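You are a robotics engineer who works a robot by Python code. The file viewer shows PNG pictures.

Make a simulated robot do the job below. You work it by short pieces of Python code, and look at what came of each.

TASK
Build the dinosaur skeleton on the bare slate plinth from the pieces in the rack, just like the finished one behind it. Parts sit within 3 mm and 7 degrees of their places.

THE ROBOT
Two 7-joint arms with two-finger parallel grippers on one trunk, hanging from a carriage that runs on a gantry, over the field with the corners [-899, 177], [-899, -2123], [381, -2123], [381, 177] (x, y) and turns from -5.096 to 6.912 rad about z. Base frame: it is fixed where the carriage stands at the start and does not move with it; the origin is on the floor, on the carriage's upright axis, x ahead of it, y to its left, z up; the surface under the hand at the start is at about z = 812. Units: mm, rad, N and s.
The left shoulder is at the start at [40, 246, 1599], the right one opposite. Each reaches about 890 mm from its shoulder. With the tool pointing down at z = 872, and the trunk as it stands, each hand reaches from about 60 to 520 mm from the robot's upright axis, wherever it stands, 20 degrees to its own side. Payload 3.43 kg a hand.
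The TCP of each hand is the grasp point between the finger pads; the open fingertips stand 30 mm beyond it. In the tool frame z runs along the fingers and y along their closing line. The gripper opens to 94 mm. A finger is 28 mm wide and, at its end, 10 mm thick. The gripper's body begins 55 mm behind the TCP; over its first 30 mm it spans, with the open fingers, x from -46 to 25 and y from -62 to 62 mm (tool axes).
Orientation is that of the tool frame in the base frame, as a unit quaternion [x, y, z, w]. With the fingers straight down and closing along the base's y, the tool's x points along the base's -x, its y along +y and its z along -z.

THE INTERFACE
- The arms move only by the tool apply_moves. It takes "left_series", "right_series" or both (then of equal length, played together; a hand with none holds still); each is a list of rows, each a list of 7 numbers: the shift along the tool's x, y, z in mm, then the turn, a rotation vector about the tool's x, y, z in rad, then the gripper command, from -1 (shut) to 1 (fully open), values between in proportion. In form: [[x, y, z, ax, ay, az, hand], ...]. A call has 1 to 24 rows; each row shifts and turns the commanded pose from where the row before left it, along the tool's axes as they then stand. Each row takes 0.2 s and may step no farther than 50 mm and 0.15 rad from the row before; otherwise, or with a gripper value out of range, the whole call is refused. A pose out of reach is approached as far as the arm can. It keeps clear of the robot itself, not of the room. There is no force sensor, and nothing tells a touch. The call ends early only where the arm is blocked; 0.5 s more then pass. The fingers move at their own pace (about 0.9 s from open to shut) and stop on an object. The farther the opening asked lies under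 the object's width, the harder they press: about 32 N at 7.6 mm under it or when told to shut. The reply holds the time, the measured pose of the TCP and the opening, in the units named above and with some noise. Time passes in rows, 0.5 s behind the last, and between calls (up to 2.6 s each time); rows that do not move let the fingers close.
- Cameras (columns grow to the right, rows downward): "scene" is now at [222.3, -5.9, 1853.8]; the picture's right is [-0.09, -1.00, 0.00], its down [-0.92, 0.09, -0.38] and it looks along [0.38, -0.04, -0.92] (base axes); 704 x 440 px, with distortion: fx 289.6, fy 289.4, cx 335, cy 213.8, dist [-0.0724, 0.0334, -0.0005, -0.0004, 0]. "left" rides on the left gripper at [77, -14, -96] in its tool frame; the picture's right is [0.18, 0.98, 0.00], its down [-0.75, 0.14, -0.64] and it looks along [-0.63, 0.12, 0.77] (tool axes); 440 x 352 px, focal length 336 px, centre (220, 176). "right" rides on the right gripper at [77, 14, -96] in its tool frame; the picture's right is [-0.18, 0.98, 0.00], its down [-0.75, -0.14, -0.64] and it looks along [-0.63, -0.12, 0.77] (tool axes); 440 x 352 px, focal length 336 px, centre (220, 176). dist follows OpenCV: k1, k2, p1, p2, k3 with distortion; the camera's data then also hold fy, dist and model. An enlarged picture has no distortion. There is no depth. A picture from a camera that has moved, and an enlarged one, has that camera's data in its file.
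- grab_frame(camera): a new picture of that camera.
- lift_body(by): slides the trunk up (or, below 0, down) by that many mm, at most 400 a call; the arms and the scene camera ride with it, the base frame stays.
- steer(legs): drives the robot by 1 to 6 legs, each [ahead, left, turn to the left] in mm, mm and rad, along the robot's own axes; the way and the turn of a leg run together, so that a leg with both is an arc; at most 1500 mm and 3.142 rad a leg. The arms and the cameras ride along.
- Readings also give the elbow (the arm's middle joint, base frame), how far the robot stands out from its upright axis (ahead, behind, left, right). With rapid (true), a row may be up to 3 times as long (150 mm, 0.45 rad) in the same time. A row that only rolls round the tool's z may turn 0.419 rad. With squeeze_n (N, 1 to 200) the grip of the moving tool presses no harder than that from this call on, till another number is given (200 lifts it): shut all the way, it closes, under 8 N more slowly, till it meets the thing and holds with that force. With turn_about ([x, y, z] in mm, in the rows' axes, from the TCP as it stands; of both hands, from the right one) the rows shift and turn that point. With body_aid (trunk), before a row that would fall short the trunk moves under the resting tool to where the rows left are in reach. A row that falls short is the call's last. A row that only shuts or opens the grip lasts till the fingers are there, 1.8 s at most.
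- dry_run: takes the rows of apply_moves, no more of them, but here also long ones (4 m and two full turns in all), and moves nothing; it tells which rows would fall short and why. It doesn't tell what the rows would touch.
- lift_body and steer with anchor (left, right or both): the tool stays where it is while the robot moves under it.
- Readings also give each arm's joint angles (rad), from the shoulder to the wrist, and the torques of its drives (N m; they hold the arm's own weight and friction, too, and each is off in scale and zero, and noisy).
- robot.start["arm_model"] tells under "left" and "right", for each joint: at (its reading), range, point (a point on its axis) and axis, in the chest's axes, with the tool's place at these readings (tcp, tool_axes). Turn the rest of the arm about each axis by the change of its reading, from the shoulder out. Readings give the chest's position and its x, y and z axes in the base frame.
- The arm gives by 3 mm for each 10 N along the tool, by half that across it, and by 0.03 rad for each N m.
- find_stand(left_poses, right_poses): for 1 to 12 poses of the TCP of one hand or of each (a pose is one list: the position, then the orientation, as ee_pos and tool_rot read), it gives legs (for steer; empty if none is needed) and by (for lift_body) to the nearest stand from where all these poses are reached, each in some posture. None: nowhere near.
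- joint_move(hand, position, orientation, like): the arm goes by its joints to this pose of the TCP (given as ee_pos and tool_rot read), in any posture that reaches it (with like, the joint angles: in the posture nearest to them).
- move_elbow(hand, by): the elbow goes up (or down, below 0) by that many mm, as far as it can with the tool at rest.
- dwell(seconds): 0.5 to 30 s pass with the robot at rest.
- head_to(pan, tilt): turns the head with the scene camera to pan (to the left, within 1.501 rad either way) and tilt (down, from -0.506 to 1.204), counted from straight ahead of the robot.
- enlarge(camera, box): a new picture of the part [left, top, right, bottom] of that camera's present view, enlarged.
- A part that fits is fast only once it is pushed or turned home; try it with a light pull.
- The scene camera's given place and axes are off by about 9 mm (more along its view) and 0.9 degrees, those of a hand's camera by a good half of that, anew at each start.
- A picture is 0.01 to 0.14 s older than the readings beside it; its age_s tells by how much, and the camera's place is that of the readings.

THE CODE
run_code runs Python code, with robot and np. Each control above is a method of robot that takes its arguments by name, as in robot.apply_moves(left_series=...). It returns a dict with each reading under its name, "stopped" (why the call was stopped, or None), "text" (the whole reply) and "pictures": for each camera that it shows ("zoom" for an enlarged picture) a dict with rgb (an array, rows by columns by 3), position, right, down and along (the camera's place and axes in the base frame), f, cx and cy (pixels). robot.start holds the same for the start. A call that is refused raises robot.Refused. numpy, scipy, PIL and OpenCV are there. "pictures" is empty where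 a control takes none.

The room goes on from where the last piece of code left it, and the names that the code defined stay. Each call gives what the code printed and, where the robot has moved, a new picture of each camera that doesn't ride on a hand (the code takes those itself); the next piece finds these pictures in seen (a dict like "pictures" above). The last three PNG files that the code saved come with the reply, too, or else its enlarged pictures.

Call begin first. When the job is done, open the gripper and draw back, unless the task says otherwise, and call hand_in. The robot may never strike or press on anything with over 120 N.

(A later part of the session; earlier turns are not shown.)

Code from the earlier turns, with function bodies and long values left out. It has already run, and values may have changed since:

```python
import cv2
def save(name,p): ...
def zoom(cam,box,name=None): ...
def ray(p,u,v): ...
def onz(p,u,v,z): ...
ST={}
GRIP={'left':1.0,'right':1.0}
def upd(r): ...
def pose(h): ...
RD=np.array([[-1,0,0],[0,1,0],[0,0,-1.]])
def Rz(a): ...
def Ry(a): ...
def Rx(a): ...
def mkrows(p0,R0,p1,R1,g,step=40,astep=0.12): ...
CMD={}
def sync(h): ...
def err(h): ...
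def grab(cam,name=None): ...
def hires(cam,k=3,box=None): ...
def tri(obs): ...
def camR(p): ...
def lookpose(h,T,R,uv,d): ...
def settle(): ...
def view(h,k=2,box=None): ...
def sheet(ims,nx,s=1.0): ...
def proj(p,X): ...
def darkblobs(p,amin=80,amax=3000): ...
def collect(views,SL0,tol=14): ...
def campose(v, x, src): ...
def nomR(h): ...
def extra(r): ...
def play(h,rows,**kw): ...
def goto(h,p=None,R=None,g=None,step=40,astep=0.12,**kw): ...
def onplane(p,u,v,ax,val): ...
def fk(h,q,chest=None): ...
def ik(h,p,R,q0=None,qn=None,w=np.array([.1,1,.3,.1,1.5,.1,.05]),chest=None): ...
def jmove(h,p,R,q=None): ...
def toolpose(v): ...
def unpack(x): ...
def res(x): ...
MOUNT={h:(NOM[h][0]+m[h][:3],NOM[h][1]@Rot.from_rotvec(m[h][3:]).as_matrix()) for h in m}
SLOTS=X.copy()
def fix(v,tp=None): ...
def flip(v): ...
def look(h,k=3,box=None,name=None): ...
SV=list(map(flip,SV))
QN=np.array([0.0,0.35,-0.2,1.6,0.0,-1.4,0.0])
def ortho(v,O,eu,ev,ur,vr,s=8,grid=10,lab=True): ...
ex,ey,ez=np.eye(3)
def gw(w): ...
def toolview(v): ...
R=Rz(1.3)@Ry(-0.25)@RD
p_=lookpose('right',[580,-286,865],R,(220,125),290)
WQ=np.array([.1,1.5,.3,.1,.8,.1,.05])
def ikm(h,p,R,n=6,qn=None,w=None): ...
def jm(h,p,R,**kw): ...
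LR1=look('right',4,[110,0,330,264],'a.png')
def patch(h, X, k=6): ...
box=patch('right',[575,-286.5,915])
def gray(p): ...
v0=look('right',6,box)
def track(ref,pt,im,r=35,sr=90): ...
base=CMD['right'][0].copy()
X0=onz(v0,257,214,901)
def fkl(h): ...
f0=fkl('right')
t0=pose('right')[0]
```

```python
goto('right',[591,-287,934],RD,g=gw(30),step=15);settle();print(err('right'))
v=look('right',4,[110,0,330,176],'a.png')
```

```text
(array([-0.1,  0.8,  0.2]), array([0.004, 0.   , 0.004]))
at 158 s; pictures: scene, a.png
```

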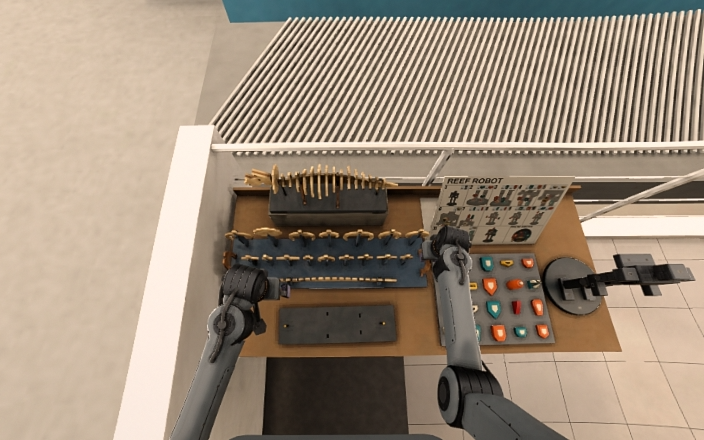

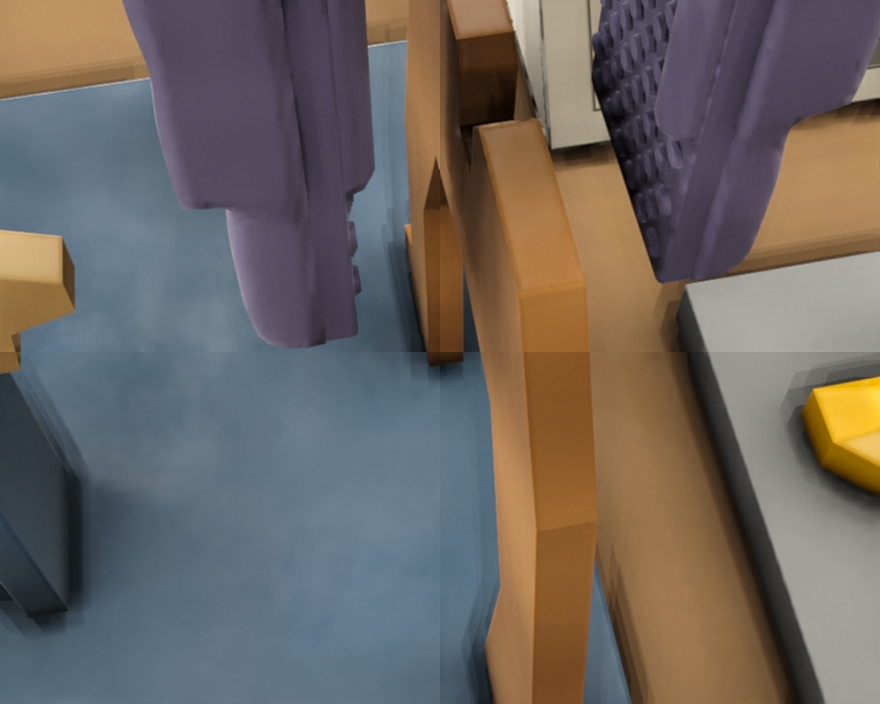

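```python
def intool(v,X): return v['tool'][1].T@(np.array(X)-v['tool'][0])
for uv in [(521,292),(585,283),(480,127),(540,120)]:
    X=onz(v,*uv,926.2);print(X.round(1),intool(v,X).round(1))
def grip(h,g,**kw):
    GRIP[h]=g;r=play(h,[[0,0,0,0,0,0,float(g)]],**kw);return ST[h+'_width']
print(grip('right',-1),err('right'),ST['right_joint torques'])
v1=look('right',4,[110,0,330,176])
goto('right',[591,-287,940],step=2);print(err('right'),ST['right_width'],ST['right_joint torques'])
v2=look('right',4,[110,0,330,176])
save('a.png',sheet([v1['rgb'],v2['rgb']],2,0.8))
```

```text
[ 567.8 -284.5  926.2] [22.8  2.4  7.4]
[ 567.7 -290.2  926.2] [23.  -3.3  7.4]
[ 585.4 -284.5  926.2] [5.2 2.4 7.4]
[ 585.2 -290.3  926.2] [ 5.5 -3.4  7.4]
5.9 (array([-0.2,  0.6,  0.2]), array([0.002, 0.   , 0.002])) [8.21, 1.64, -0.72, 9.53, 0.14, 0.02, 0.08]
(array([-0.4,  0.2, -1. ]), array([0.   , 0.002, 0.002])) 5.8 [7.87, 0.55, -0.57, 10.22, -0.04, 0.08, -0.03]
at 160 s; pictures: scene, a.png
```

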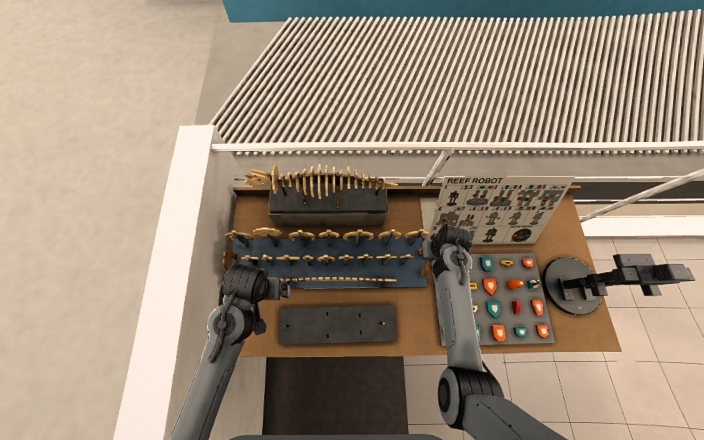

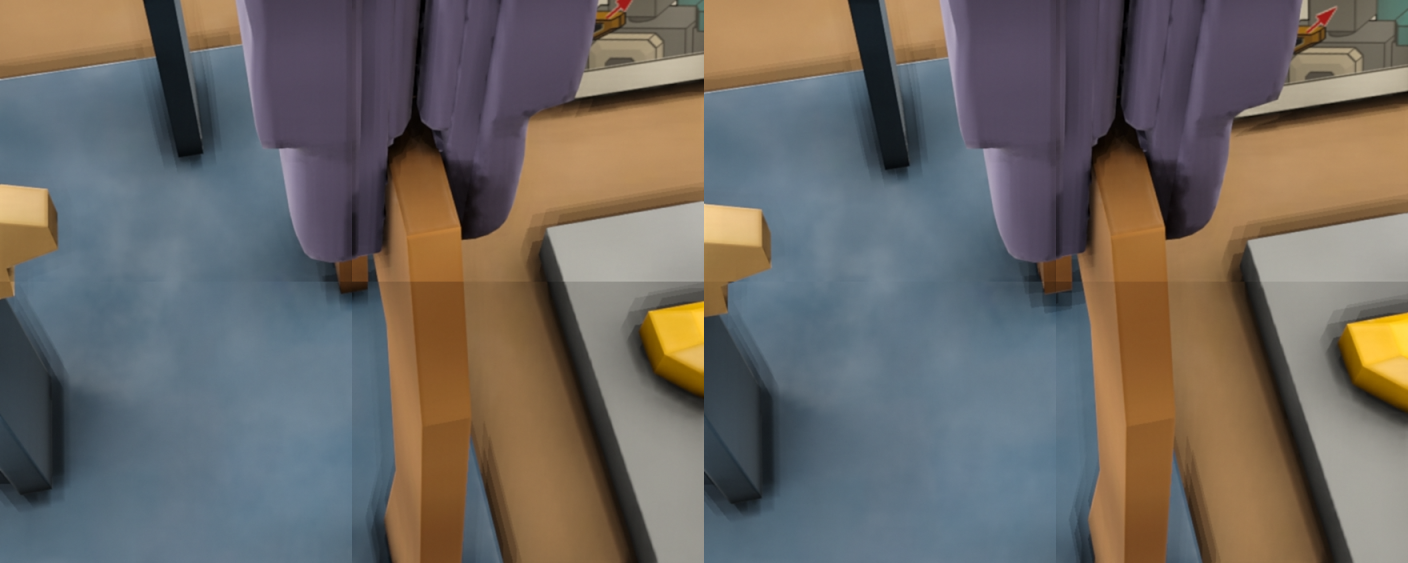

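```python
goto('right',[591,-287,960],step=4);goto('right',[591,-287,1060],step=25)
FS=(SLOTS[1]+SLOTS[3])/2;HS=(SLOTS[0]+SLOTS[2])/2;PSI=np.arctan2(-(FS-HS)[0],(FS-HS)[1]);print(FS,HS,PSI,np.arctan2(*(SLOTS[3]-SLOTS[1])[[1,0]]),np.arctan2(*(SLOTS[2]-SLOTS[0])[[1,0]]))
R=Rz(-np.pi/2-0.1)@Ry(-0.3)@RD
p_=lookpose('left',FS+[0,0,25],R,(220,125),320);print(p_,p_+R@MOUNT['left'][0])
q,e=ikm('left',p_,R);print(q,e,fk('left',q)[2][3:6])
```

```text
[383.361   47.0625 821.5657] [385.6931 -63.2106 821.5815] 0.021145147753663617 0.020636936024539972 0.021251365672167594
[380.1403 183.1773 990.467 ] [ 376.8041  282.8606 1059.7294]
[-0.3991  0.47   -0.3175  1.8404 -0.9972 -0.8951 -0.2443] 0.008249978263408127 [array([ 131.8393,  409.8422, 1304.5455]), array([ 378.167 ,  311.1485, 1201.2087]), array([ 385.7373,  239.0434, 1171.9786])]
at 163 s; pictures: scene
```

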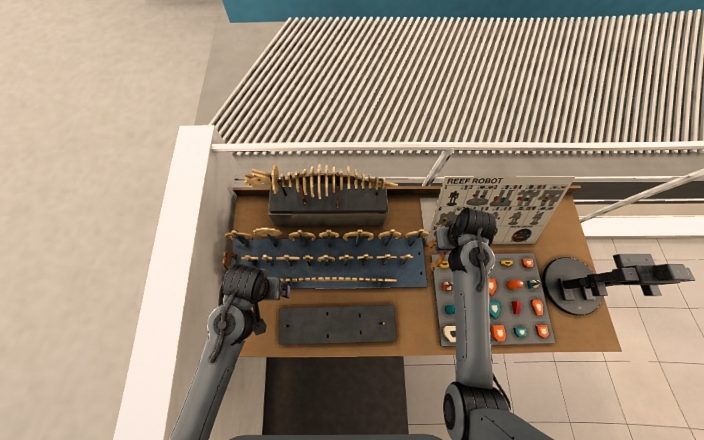

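```python
RP=Rz(PSI);PX,PY=RP[:,0],RP[:,1]
R=Rz(-np.pi/2-0.1)@Ry(-0.5)@RD
p_=lookpose('left',FS+[0,0,25],R,(220,125),320);print(p_,p_+R@MOUNT['left'][0])
q,e=ikm('left',p_+[0,0,50],R);print(q,e,fk('left',q)[2][3:6])
jmove('left',p_+[0,0,50],R,q);goto('left',p_,R)
goto('right',[450,-270,1060]);goto('right',[400,-100,1050],RP@RD)
goto('right',[FS[0],FS[1],1030]);goto('right',[FS[0],FS[1],943.6+25],step=20);print(err('right'),ST['right_joint angles'])
v=look('left',4,[110,0,330,264],'a.png')
```

```text
[382.7255 208.9434 960.7557] [ 380.5664  320.3577 1008.9986]
[-0.3875  0.6223 -0.2783  1.8371 -1.0929 -0.5449 -0.1502] 0.005966461711433514 [array([ 145.506 ,  455.6099, 1327.6069]), array([ 392.5106,  367.052 , 1216.9608]), array([ 391.8135,  299.5776, 1177.4946])]
(array([0.77, 1.06, 0.64]), array([ 0.0032, -0.0065,  0.0009])) [-0.384, 0.63, -0.29, 1.84, -1.079, -0.545, -0.15]
(array([ 1.14, -0.76,  0.1 ]), array([ 0.002 ,  0.    , -0.0011])) [-0.15, 0.113, -1.019, 1.548, 0.337, -1.36, 0.674]
at 171 s; pictures: scene, a.png
```

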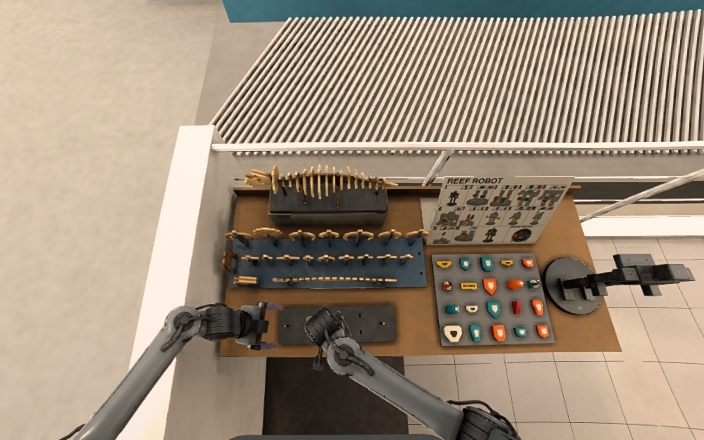

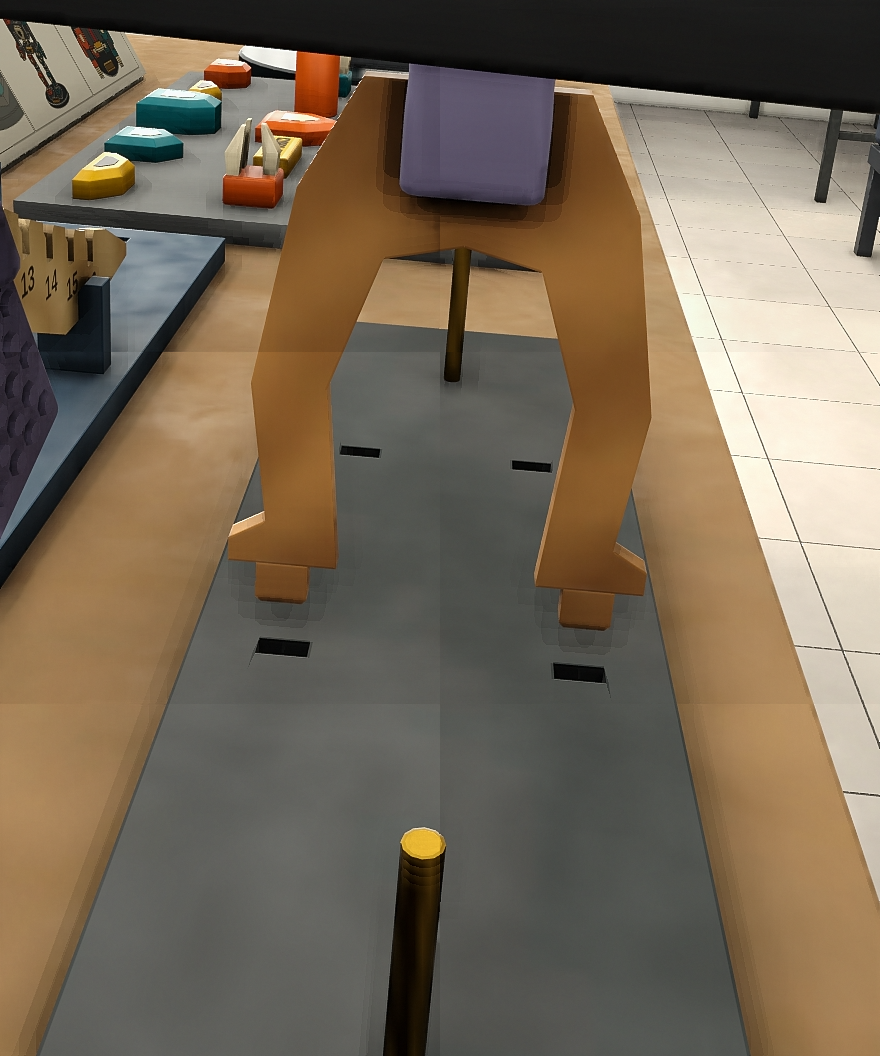

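```python
goto('right',[FS[0],FS[1],943.6+15],step=5);settle();print(err('right'))
def lookat(h,X,k=6,nx=1,ny=1):
    settle();v0=fix({**grab(h),'cam':h,'tcp':pose(h)});u=proj(v0,X)[0];w,hh=440/k*nx,352/k*ny
    x0=float(np.clip(u[0]-w/2,0,440-w));y0=float(np.clip(u[1]-hh/2,0,352-hh))
    v=hires(h,k,[x0,y0,x0+w,y0+hh]);v['q']=list(ST[h+'_joint angles']);return flip(fix(v))
v=lookat('left',FS+[0,0,8],6,2,1)
save('a.png',ortho(v,FS+3*PY,PX,ez,(52,-52),(25,-10),14,5))
w=look('right',4,[110,0,330,88]);save('b.png',w)
```

```text
(array([ 0.14, -0.56, -0.6 ]), array([ 0.002 , -0.002 , -0.0011]))
at 174 s; pictures: scene, a.png, b.png
```

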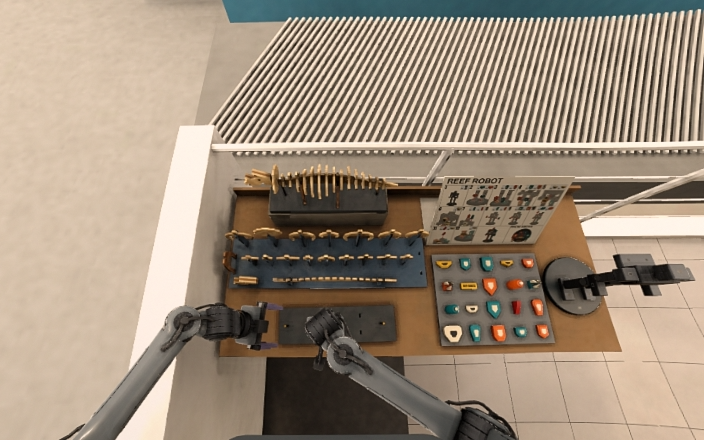

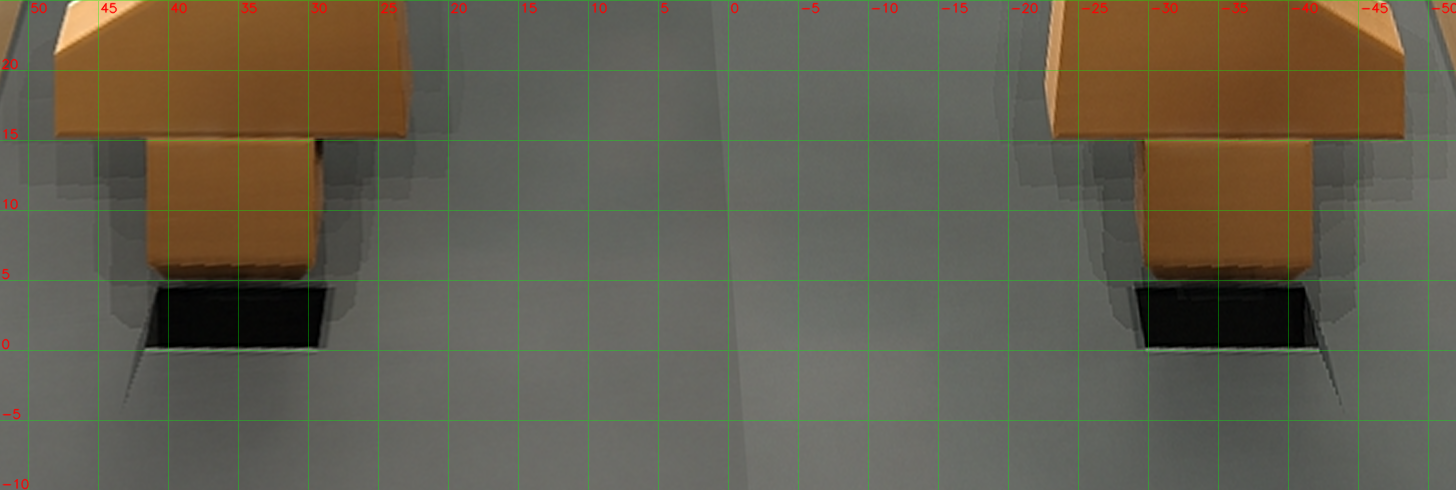

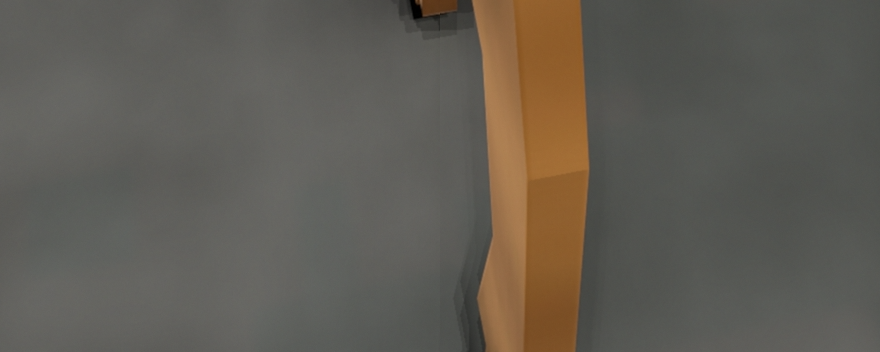

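```python
w=lookat('right',FS+30*PX+[0,0,5],6)
a=ortho(w,FS+23.4*PX,PY,ez,(15,-15),(35,-15),14,5)
b=ortho(w,FS,PY,PX,(15,-15),(55,5),14,5)
save('a.png',sheet([a,b],2))
```

```text
at 174 s; pictures: scene, a.png
```

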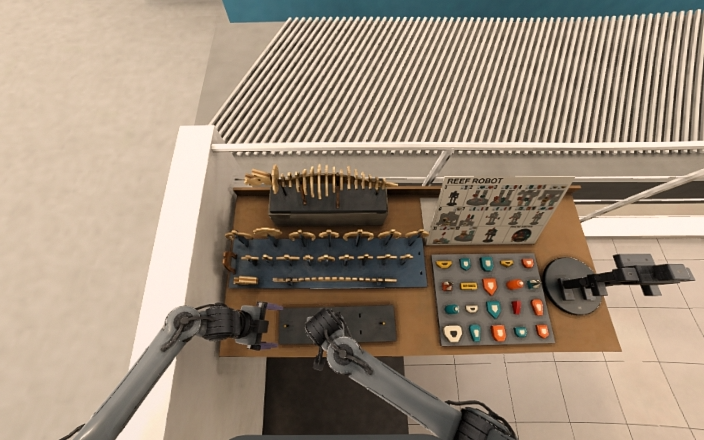

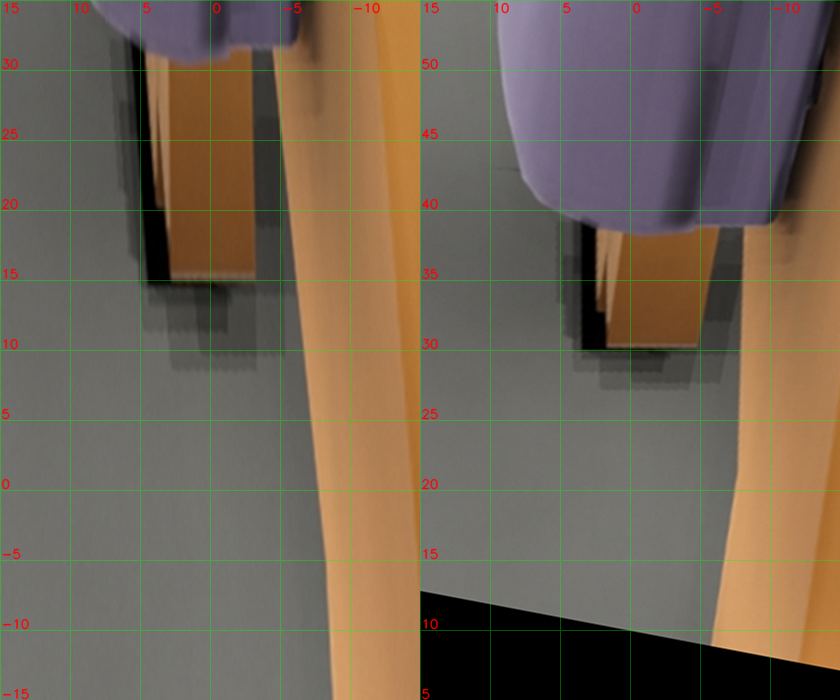

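```python
xy=FS[:2]+0.4*PY[:2]
for dz in (11,7,3,0):
    goto('right',[*xy,943.6+dz],step=2);print(dz,err('right'),ST['right_joint torques'])
v=lookat('left',FS+[0,0,8],6,2,1)
save('a.png',ortho(v,FS+3*PY,PX,ez,(52,-52),(20,-5),14,5))
```

```text
11 (array([-0.05,  0.24,  1.  ]), array([ 0.002 ,  0.    , -0.0011])) [1.45, -7.39, -1.13, 10.06, 0.16, -0.01, 0.02]
7 (array([ 0.35, -0.26,  3.5 ]), array([-0.    ,  0.002 , -0.0011])) [2.99, -7.0, -0.25, 7.69, 0.29, 0.42, 0.05]
3 (array([0.55, 0.84, 0.1 ]), array([ 0.0019,  0.008 , -0.0011])) [2.61, -7.81, -0.69, 9.53, 0.26, 0.46, 0.17]
0 (array([ 0.45, -0.76,  0.8 ]), array([ 0.    ,  0.    , -0.0011])) [1.91, -7.05, 0.43, 9.09, 0.22, 0.39, 0.02]
at 177 s; pictures: scene, a.png
```

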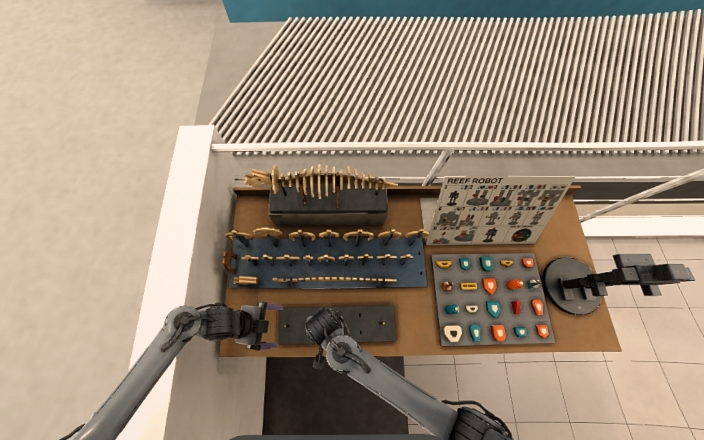

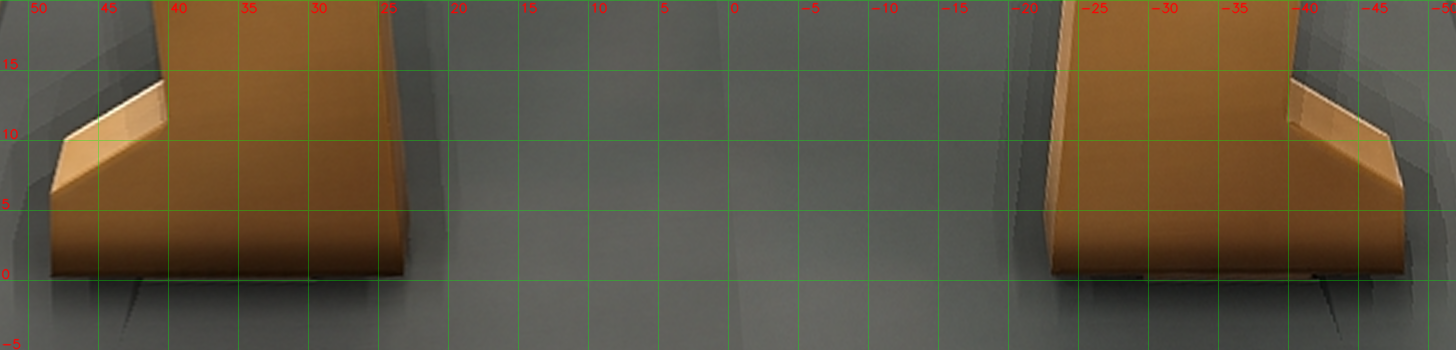

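```python
ims=[]
for dz in (-3,-6,0,3):
    goto('right',[*xy,943.6+dz],step=2);print(dz,err('right'),ST['right_joint torques'])
    v=lookat('left',FS+[0,0,8],6,2,1);ims.append(ortho(v,FS+3*PY,PX,ez,(52,-52),(8,-4),14,5))
goto('right',[*xy,943.6-4],step=2);print(err('right'))
save('a.png',sheet(ims,1))
```

```text
-3 (array([ 0.65, -0.56,  3.8 ]), array([ 0.    ,  0.    , -0.0011])) [2.92, -5.86, 0.82, 7.53, 0.33, 0.75, -0.04]
-6 (array([0.55, 0.34, 7.1 ]), array([-0.002 ,  0.002 , -0.0011])) [1.75, -3.18, 1.4, 4.56, 0.27, 1.15, -0.03]
0 (array([ 0.55, -0.36,  1.5 ]), array([ 0.004 ,  0.004 , -0.0031])) [2.98, -7.53, 0.17, 9.51, 0.29, 0.1, 0.0]
3 (array([ 0.15, -1.16,  0.6 ]), array([ 0.0019,  0.006 , -0.0031])) [3.24, -7.49, -1.1, 9.8, 0.22, 0.24, 0.11]
(array([-1.05, -1.56,  4.7 ]), array([-0.002 , -0.    , -0.0011]))
at 183 s; pictures: scene, a.png
```

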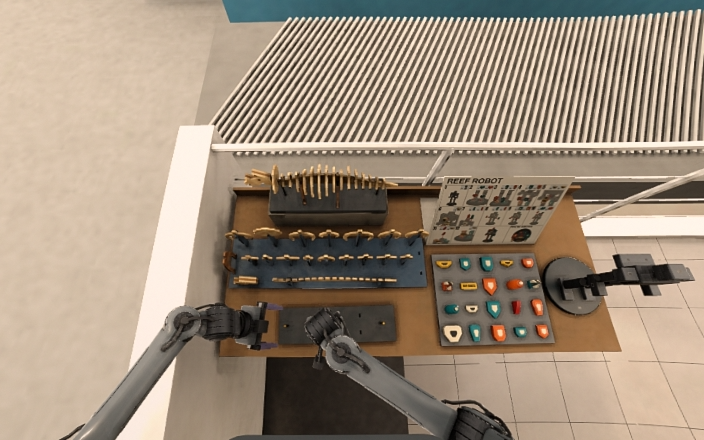

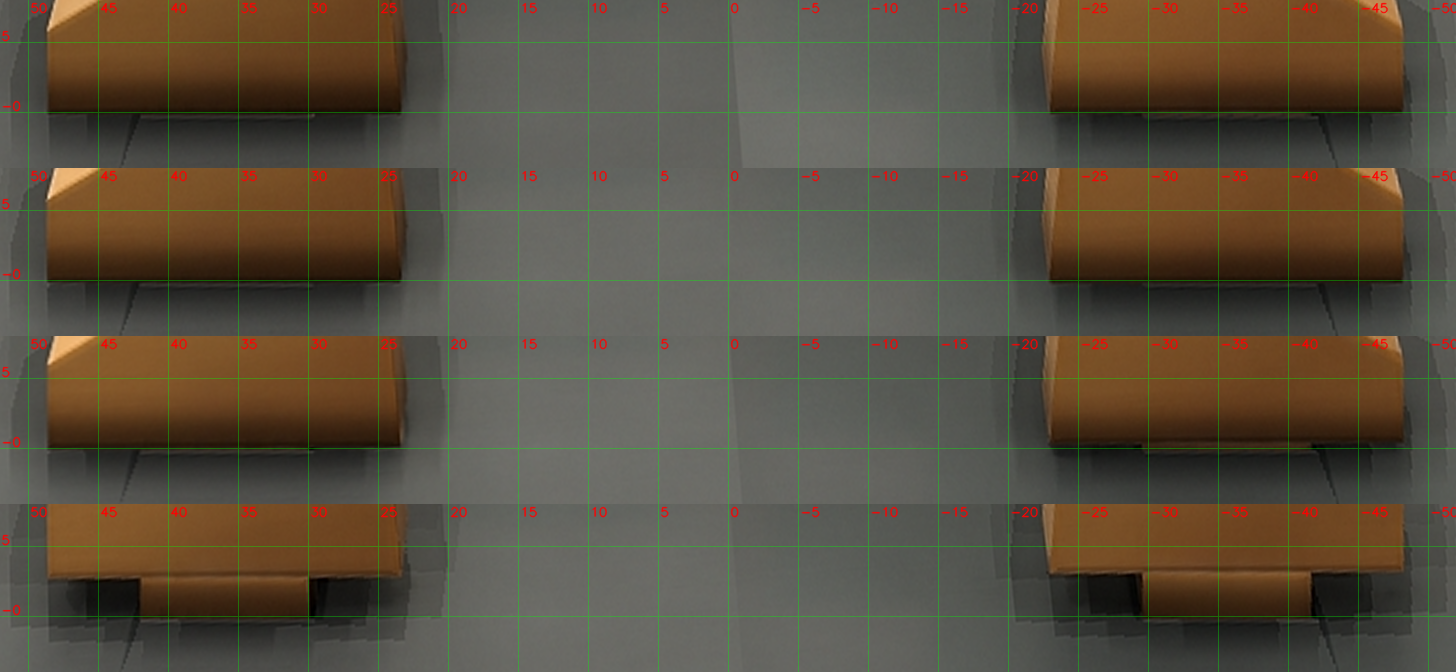

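```python
goto('right',[*xy,943.6-0.5],step=2);print(err('right'))
grip('right',gw(30));goto('right',[*xy,1000],step=15)
v=lookat('left',FS+[0,0,55],4,2,2)
save('a.png',ortho(v,FS+3*PY,PX,ez,(60,-60),(125,-10),7,5))
goto('right',[400,-100,1060]);goto('right',[470,-230,1080],RD,g=1)
```

```text
(array([-0.35, -0.66,  1.2 ]), array([ 0.004 ,  0.002 , -0.0011]))
at 190 s; pictures: scene, a.png
```

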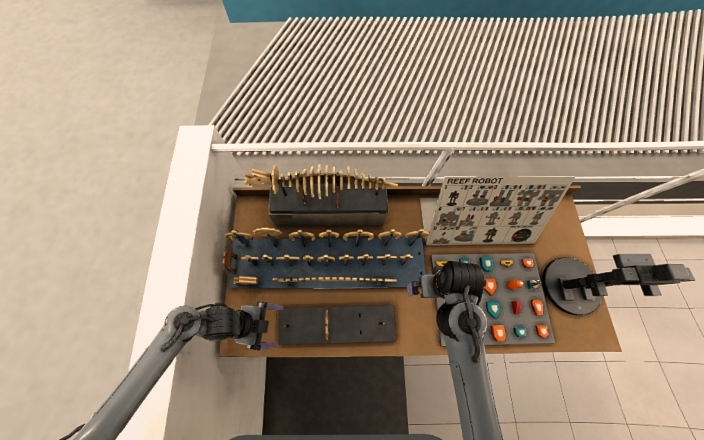

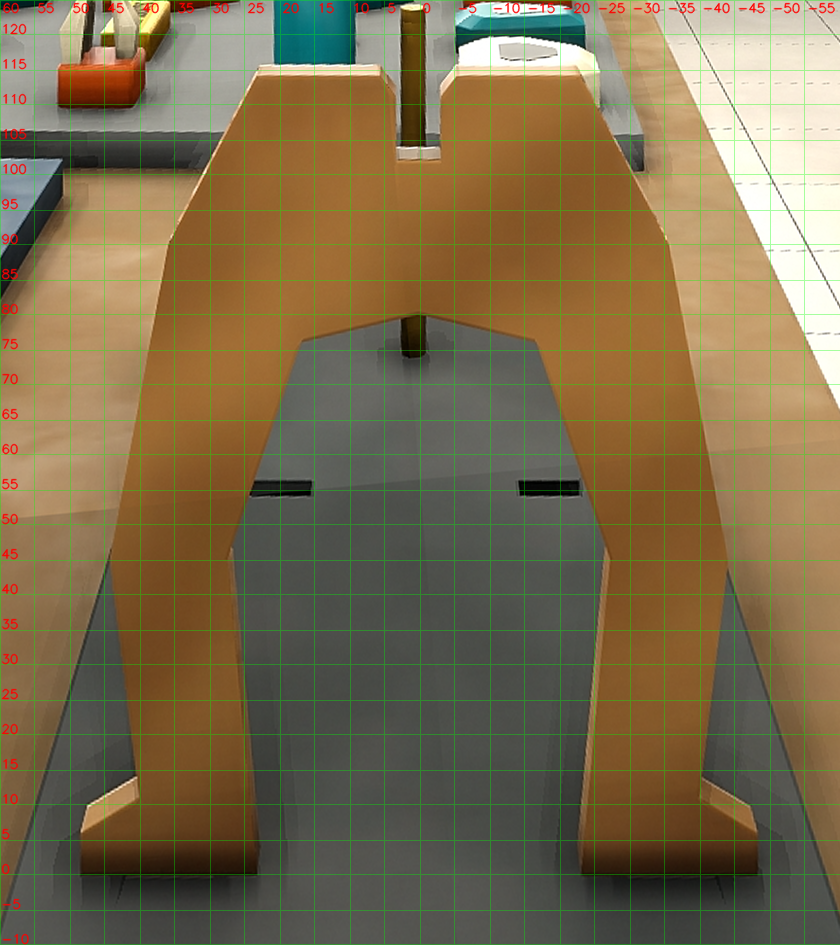

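```python
goto('left',CMD['left'][0]+[0,0,110])
tl=np.radians(25);RL=Rz(np.pi/2)@Ry(-tl)@RD;print(RL)
Cc=np.array([589.5,383,890.]);pg=Cc-28*RL[:,2]+4*RL[:,0];print(pg)
for d in([0,0,0],[0,-60,150]):
    q,e=ikm('left',pg+d,RL);print(q.round(2),e,np.round(fk('left',q)[2][3:6]))
r=jm('left',[500,200,1090],RD)
```

```text
[[-0.     -1.      0.    ]
 [-0.9063  0.      0.4226]
 [-0.4226  0.     -0.9063]]
[589.5    367.5415 913.6861]
[ 0.14  0.35 -0.54  1.1   0.03 -1.25  2.03] 0.0003768722844626127 [[ 295.  368. 1281.]
 [ 523.  307. 1122.]
 [ 590.  287. 1086.]]
[ 0.05  0.41 -0.48  1.67 -0.03 -1.73  2.07] 0.0007731496441953248 [[ 267.  386. 1282.]
 [ 522.  266. 1240.]
 [ 590.  227. 1236.]]
ik [-0.3   0.12 -0.29  2.02  0.19 -1.7   0.12] 0.0 elbow [ 152.  296. 1266.]
(array([ 0.3, -0.5,  0.8]), array([-0.002,  0.   ,  0.004])) [-0.302, 0.106, -0.274, 2.011, 0.148, -1.693, 0.15]
at 193 s; pictures: scene
```

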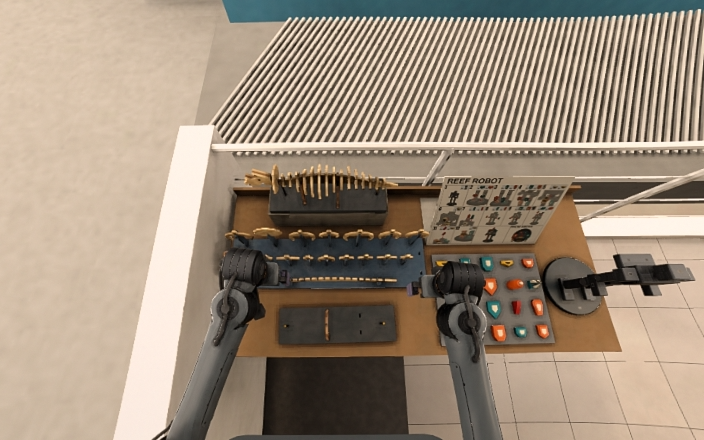

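```python
r=jm('left',[560,260,1090],Rz(np.pi/2)@Ry(-0.2)@RD)
goto('left',pg+[0,-45,110],RL,g=gw(76));print(err('left'),ST['left_joint angles'],ST['left_elbow'])
LL1=look('left',4,[110,0,330,264],'a.png')
goto('left',pg+[0,-20,65],step=20);print(err('left'),ST['left_joint angles'],ST['left_elbow'])
LL2=look('left',4,[110,0,330,264],'b.png')
```

```text
ik [-0.1   0.25 -0.31  1.86  0.07 -1.75  1.84] 0.0 elbow [ 218.  341. 1267.]
(array([ 0.5, -0.4, -0.6]), array([-0.0031,  0.0015, -0.0013])) [-0.105, 0.243, -0.304, 1.859, 0.068, -1.751, 1.829]
(array([ 1.  ,  0.16, -0.29]), array([-0.0044,  0.0011,  0.0017])) [0.059, 0.407, -0.524, 1.543, 0.091, -1.604, 1.979] [268.1, 385.6, 1283.3]
(array([ 0.2 ,  0.56, -0.19]), array([-0.0047,  0.0014,  0.0003])) [0.066, 0.389, -0.504, 1.388, 0.091, -1.461, 1.958] [271.0, 379.7, 1282.0]
at 199 s; pictures: scene, a.png, b.png
```

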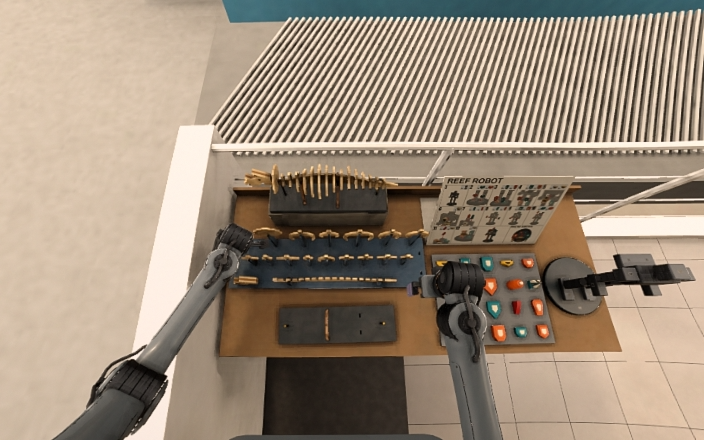

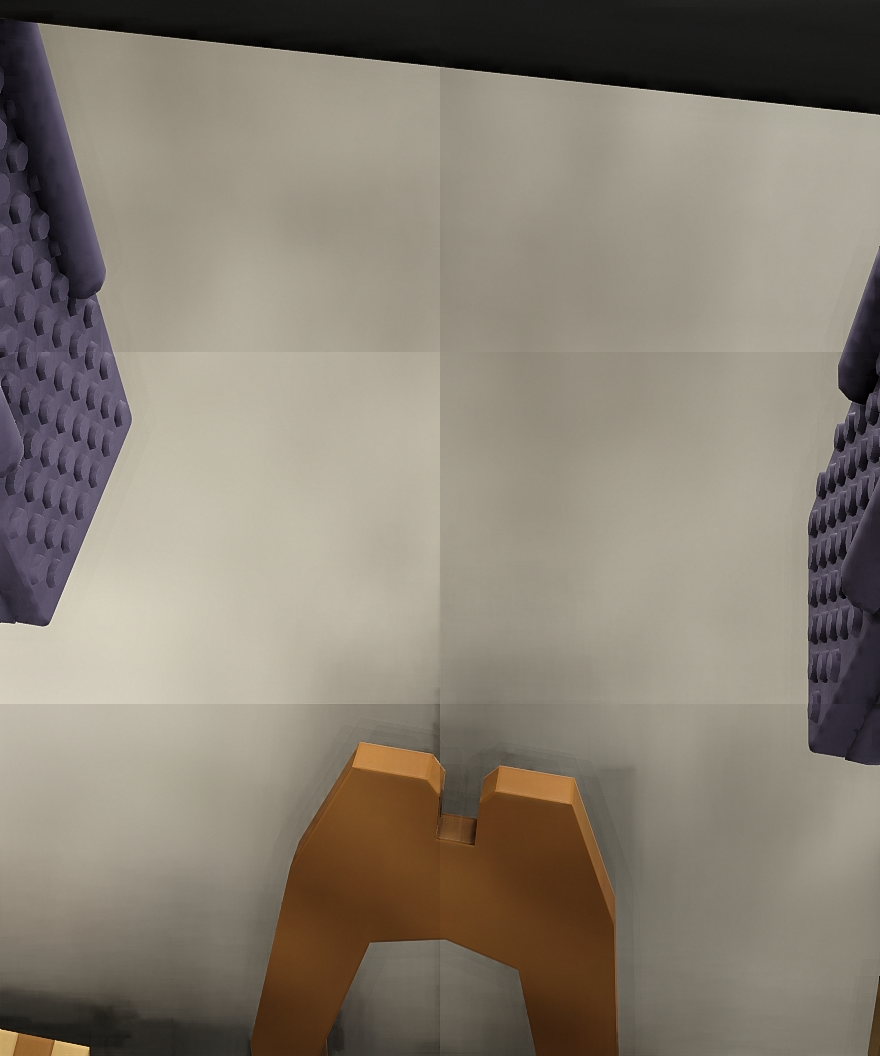

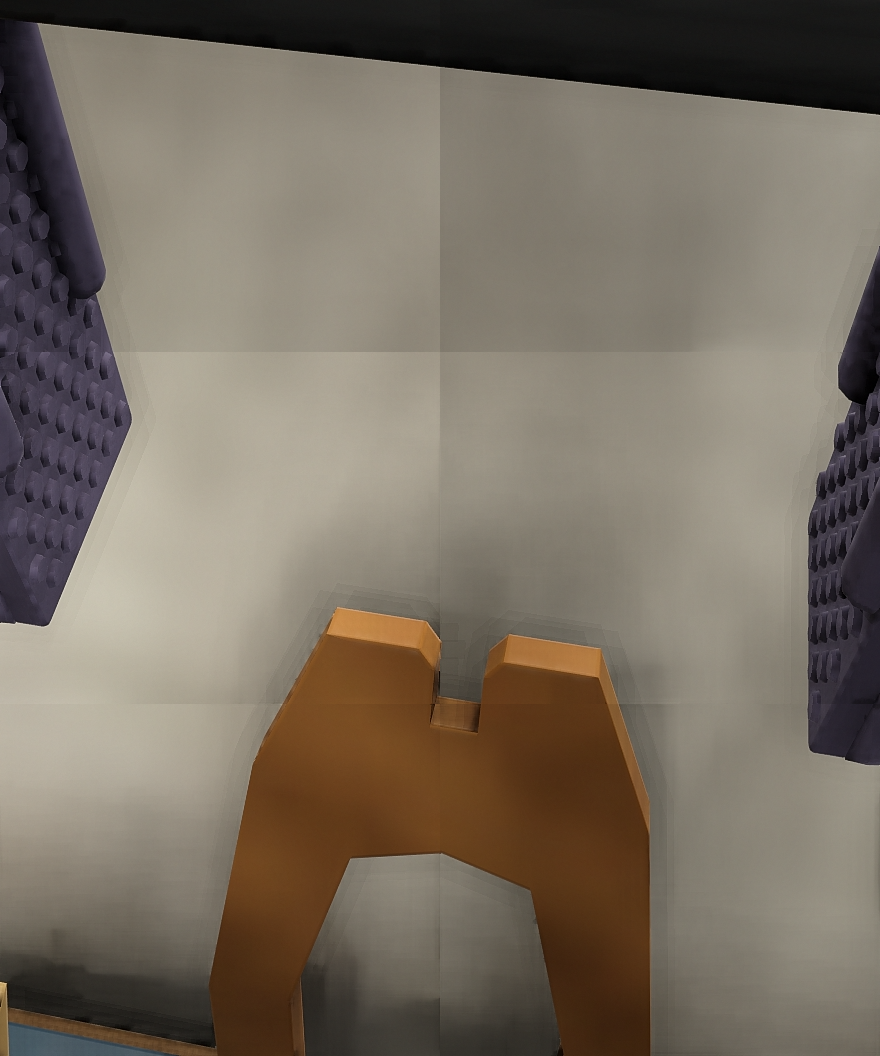

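```python
for v,pts in((LL1,[(352,768),(573,804),(359,742),(574,778)]),(LL2,[(327,634),(600,678),(337,608),(601,649)])):
    print([onz(v,*p,926.2).round(1) for p in pts])
print('wall/table',onz(LL2,10,1009,804),onz(LL2,215,1047,804))
save('a.png',ortho(LL2,[0,380,0],ex,ez,(545,635),(935,840),8,5))
```

```text
[array([573.7, 378.7, 926.2]), array([609.1, 379.1, 926.2]), array([573.5, 384.8, 926.2]), array([608.8, 384.9, 926.2])]
[array([573.3, 378.9, 926.2]), array([608.5, 378.8, 926.2]), array([573.3, 384.6, 926.2]), array([608.3, 384.7, 926.2])]
wall/table [508.3151 407.3604 804.    ] [548.9038 407.9243 804.    ]
at 199 s; pictures: a.png
```

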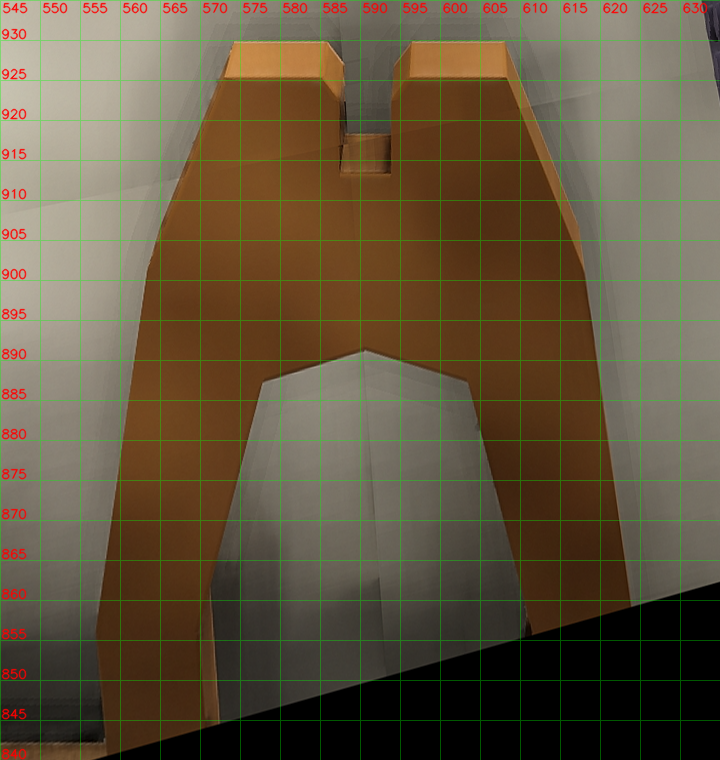

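```python
Cc=np.array([591,382,890.]);pg=Cc-28*RL[:,2]+4*RL[:,0]
goto('left',pg+[0,-8,25],g=gw(72),step=12);print(err('left'),ST['left_joint angles'])
goto('left',pg,step=8);settle();print(err('left'),ST['left_joint angles'],ST['left_elbow'])
LL3=look('left',3,[73,0,366,235],'a.png')
zoom('scene',[195,200,300,290],'b.png')
```

```text
(array([ 0.9 ,  1.06, -0.59]), array([-0.003 ,  0.0025,  0.002 ])) [0.106, 0.354, -0.515, 1.21, 0.098, -1.335, 1.951]
(array([ 0.3 ,  1.16, -0.09]), array([-0.003 ,  0.0025,  0.002 ])) [0.136, 0.33, -0.518, 1.091, 0.099, -1.251, 1.946] [294.9, 360.4, 1277.7]
at 203 s; pictures: scene, a.png, b.png
```

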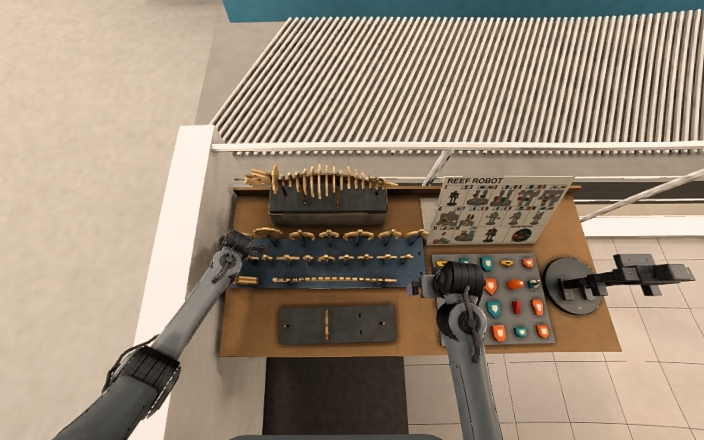

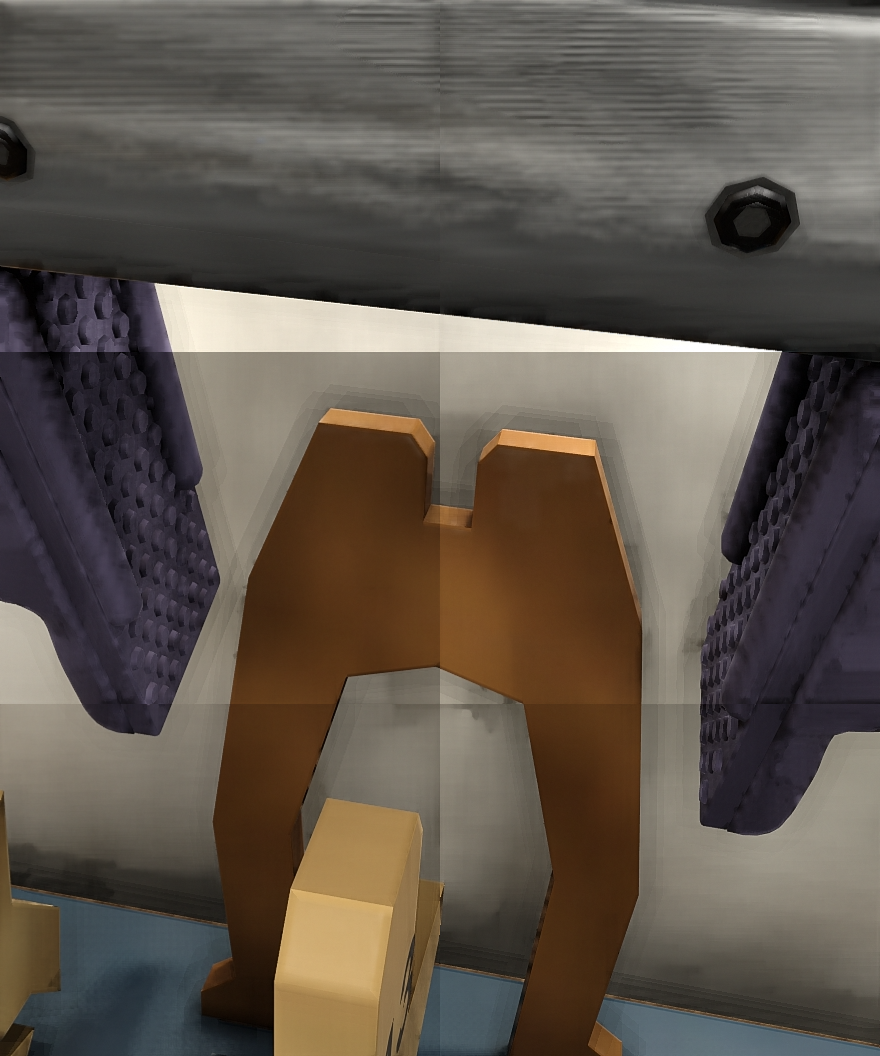

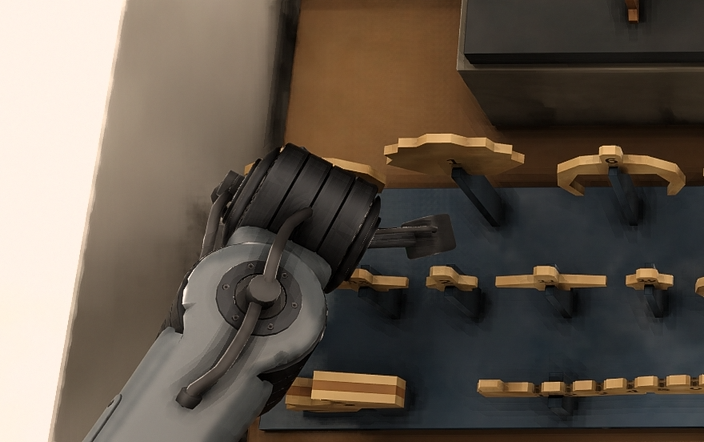

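```python
for p in[(319,423),(595,457)]:
    X=onplane(LL3,*p,1,378.9);print(X.round(1),intool(LL3,X).round(1))
print(grip('left',-1),err('left'))
a=look('left',3,[73,0,366,235])
goto('left',pg+[0,0,6],step=1.5);print(err('left'),ST['left_width'])
goto('left',pg+[0,0,16],step=2);print(err('left'),ST['left_width'])
b=look('left',3,[73,0,366,235])
save('a.png',sheet([a['rgb'][300:],b['rgb'][300:]],2,0.8))
```

```text
[573.1 378.9 925.7] [-15.1  18.4  -5.8]
[608.2 378.9 925.6] [-15.1 -16.7  -5.9]
56.1 (array([-0.3 ,  0.36,  4.81]), array([0.0012, 0.0038, 0.0023]))
(array([0.9 , 0.26, 2.41]), array([0.0025, 0.0046, 0.0054])) 54.9
(array([ 1.  , -2.54,  1.51]), array([-0.003 , -0.0031,  0.0008])) 0.0
at 208 s; pictures: scene, a.png
```

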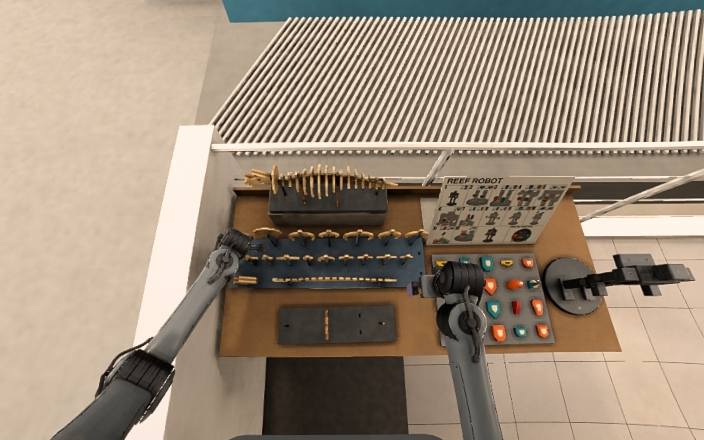

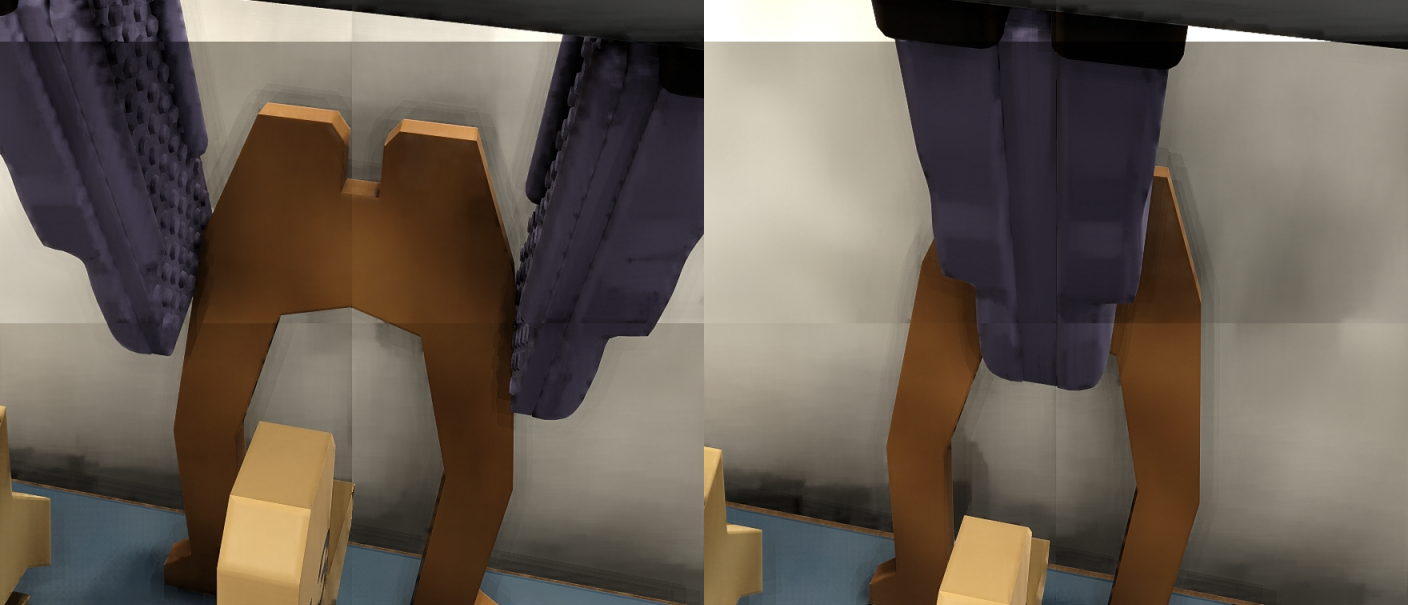

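```python
save('a.png',b)
zoom('scene',[205,225,275,290],'b.png')
print(ST['left_joint torques'],err('left'))
```

```text
[14.46, 8.01, 4.45, 3.85, 1.09, -0.42, -0.04] (array([ 0.8 , -2.54,  1.41]), array([-0.003 , -0.0031,  0.0008]))
at 208 s; pictures: a.png, b.png
```

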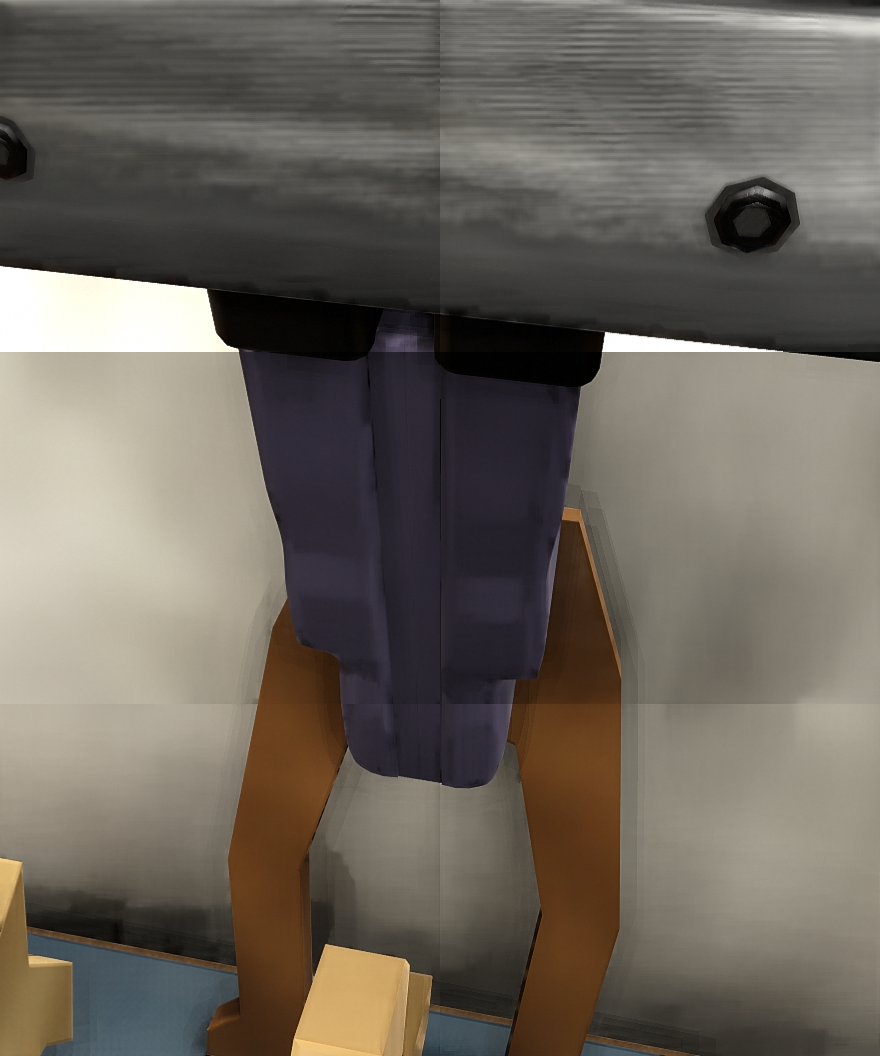

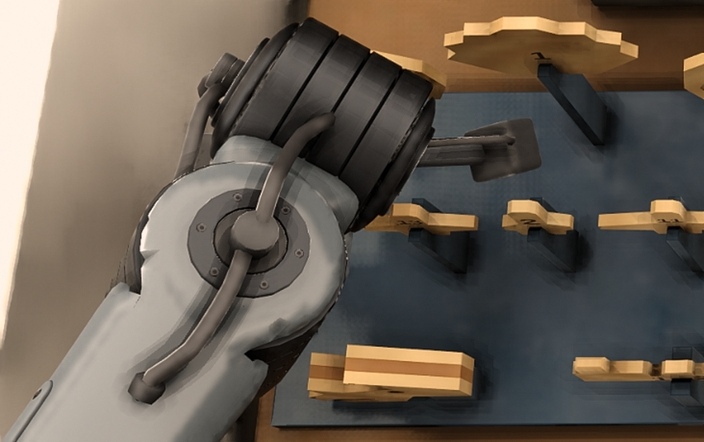

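```python
goto('left',pg+[0,-22,22],step=3);print(err('left'),ST['left_joint torques'])
grip('left',gw(80))
b=look('left',3,[73,0,366,235],'a.png')
```

```text
(array([ 0.2 , -0.54, -0.79]), array([-0.0016, -0.0017,  0.0011])) [15.62, 3.94, 3.55, 4.12, 0.86, -0.22, 0.04]
at 212 s; pictures: scene, a.png
```

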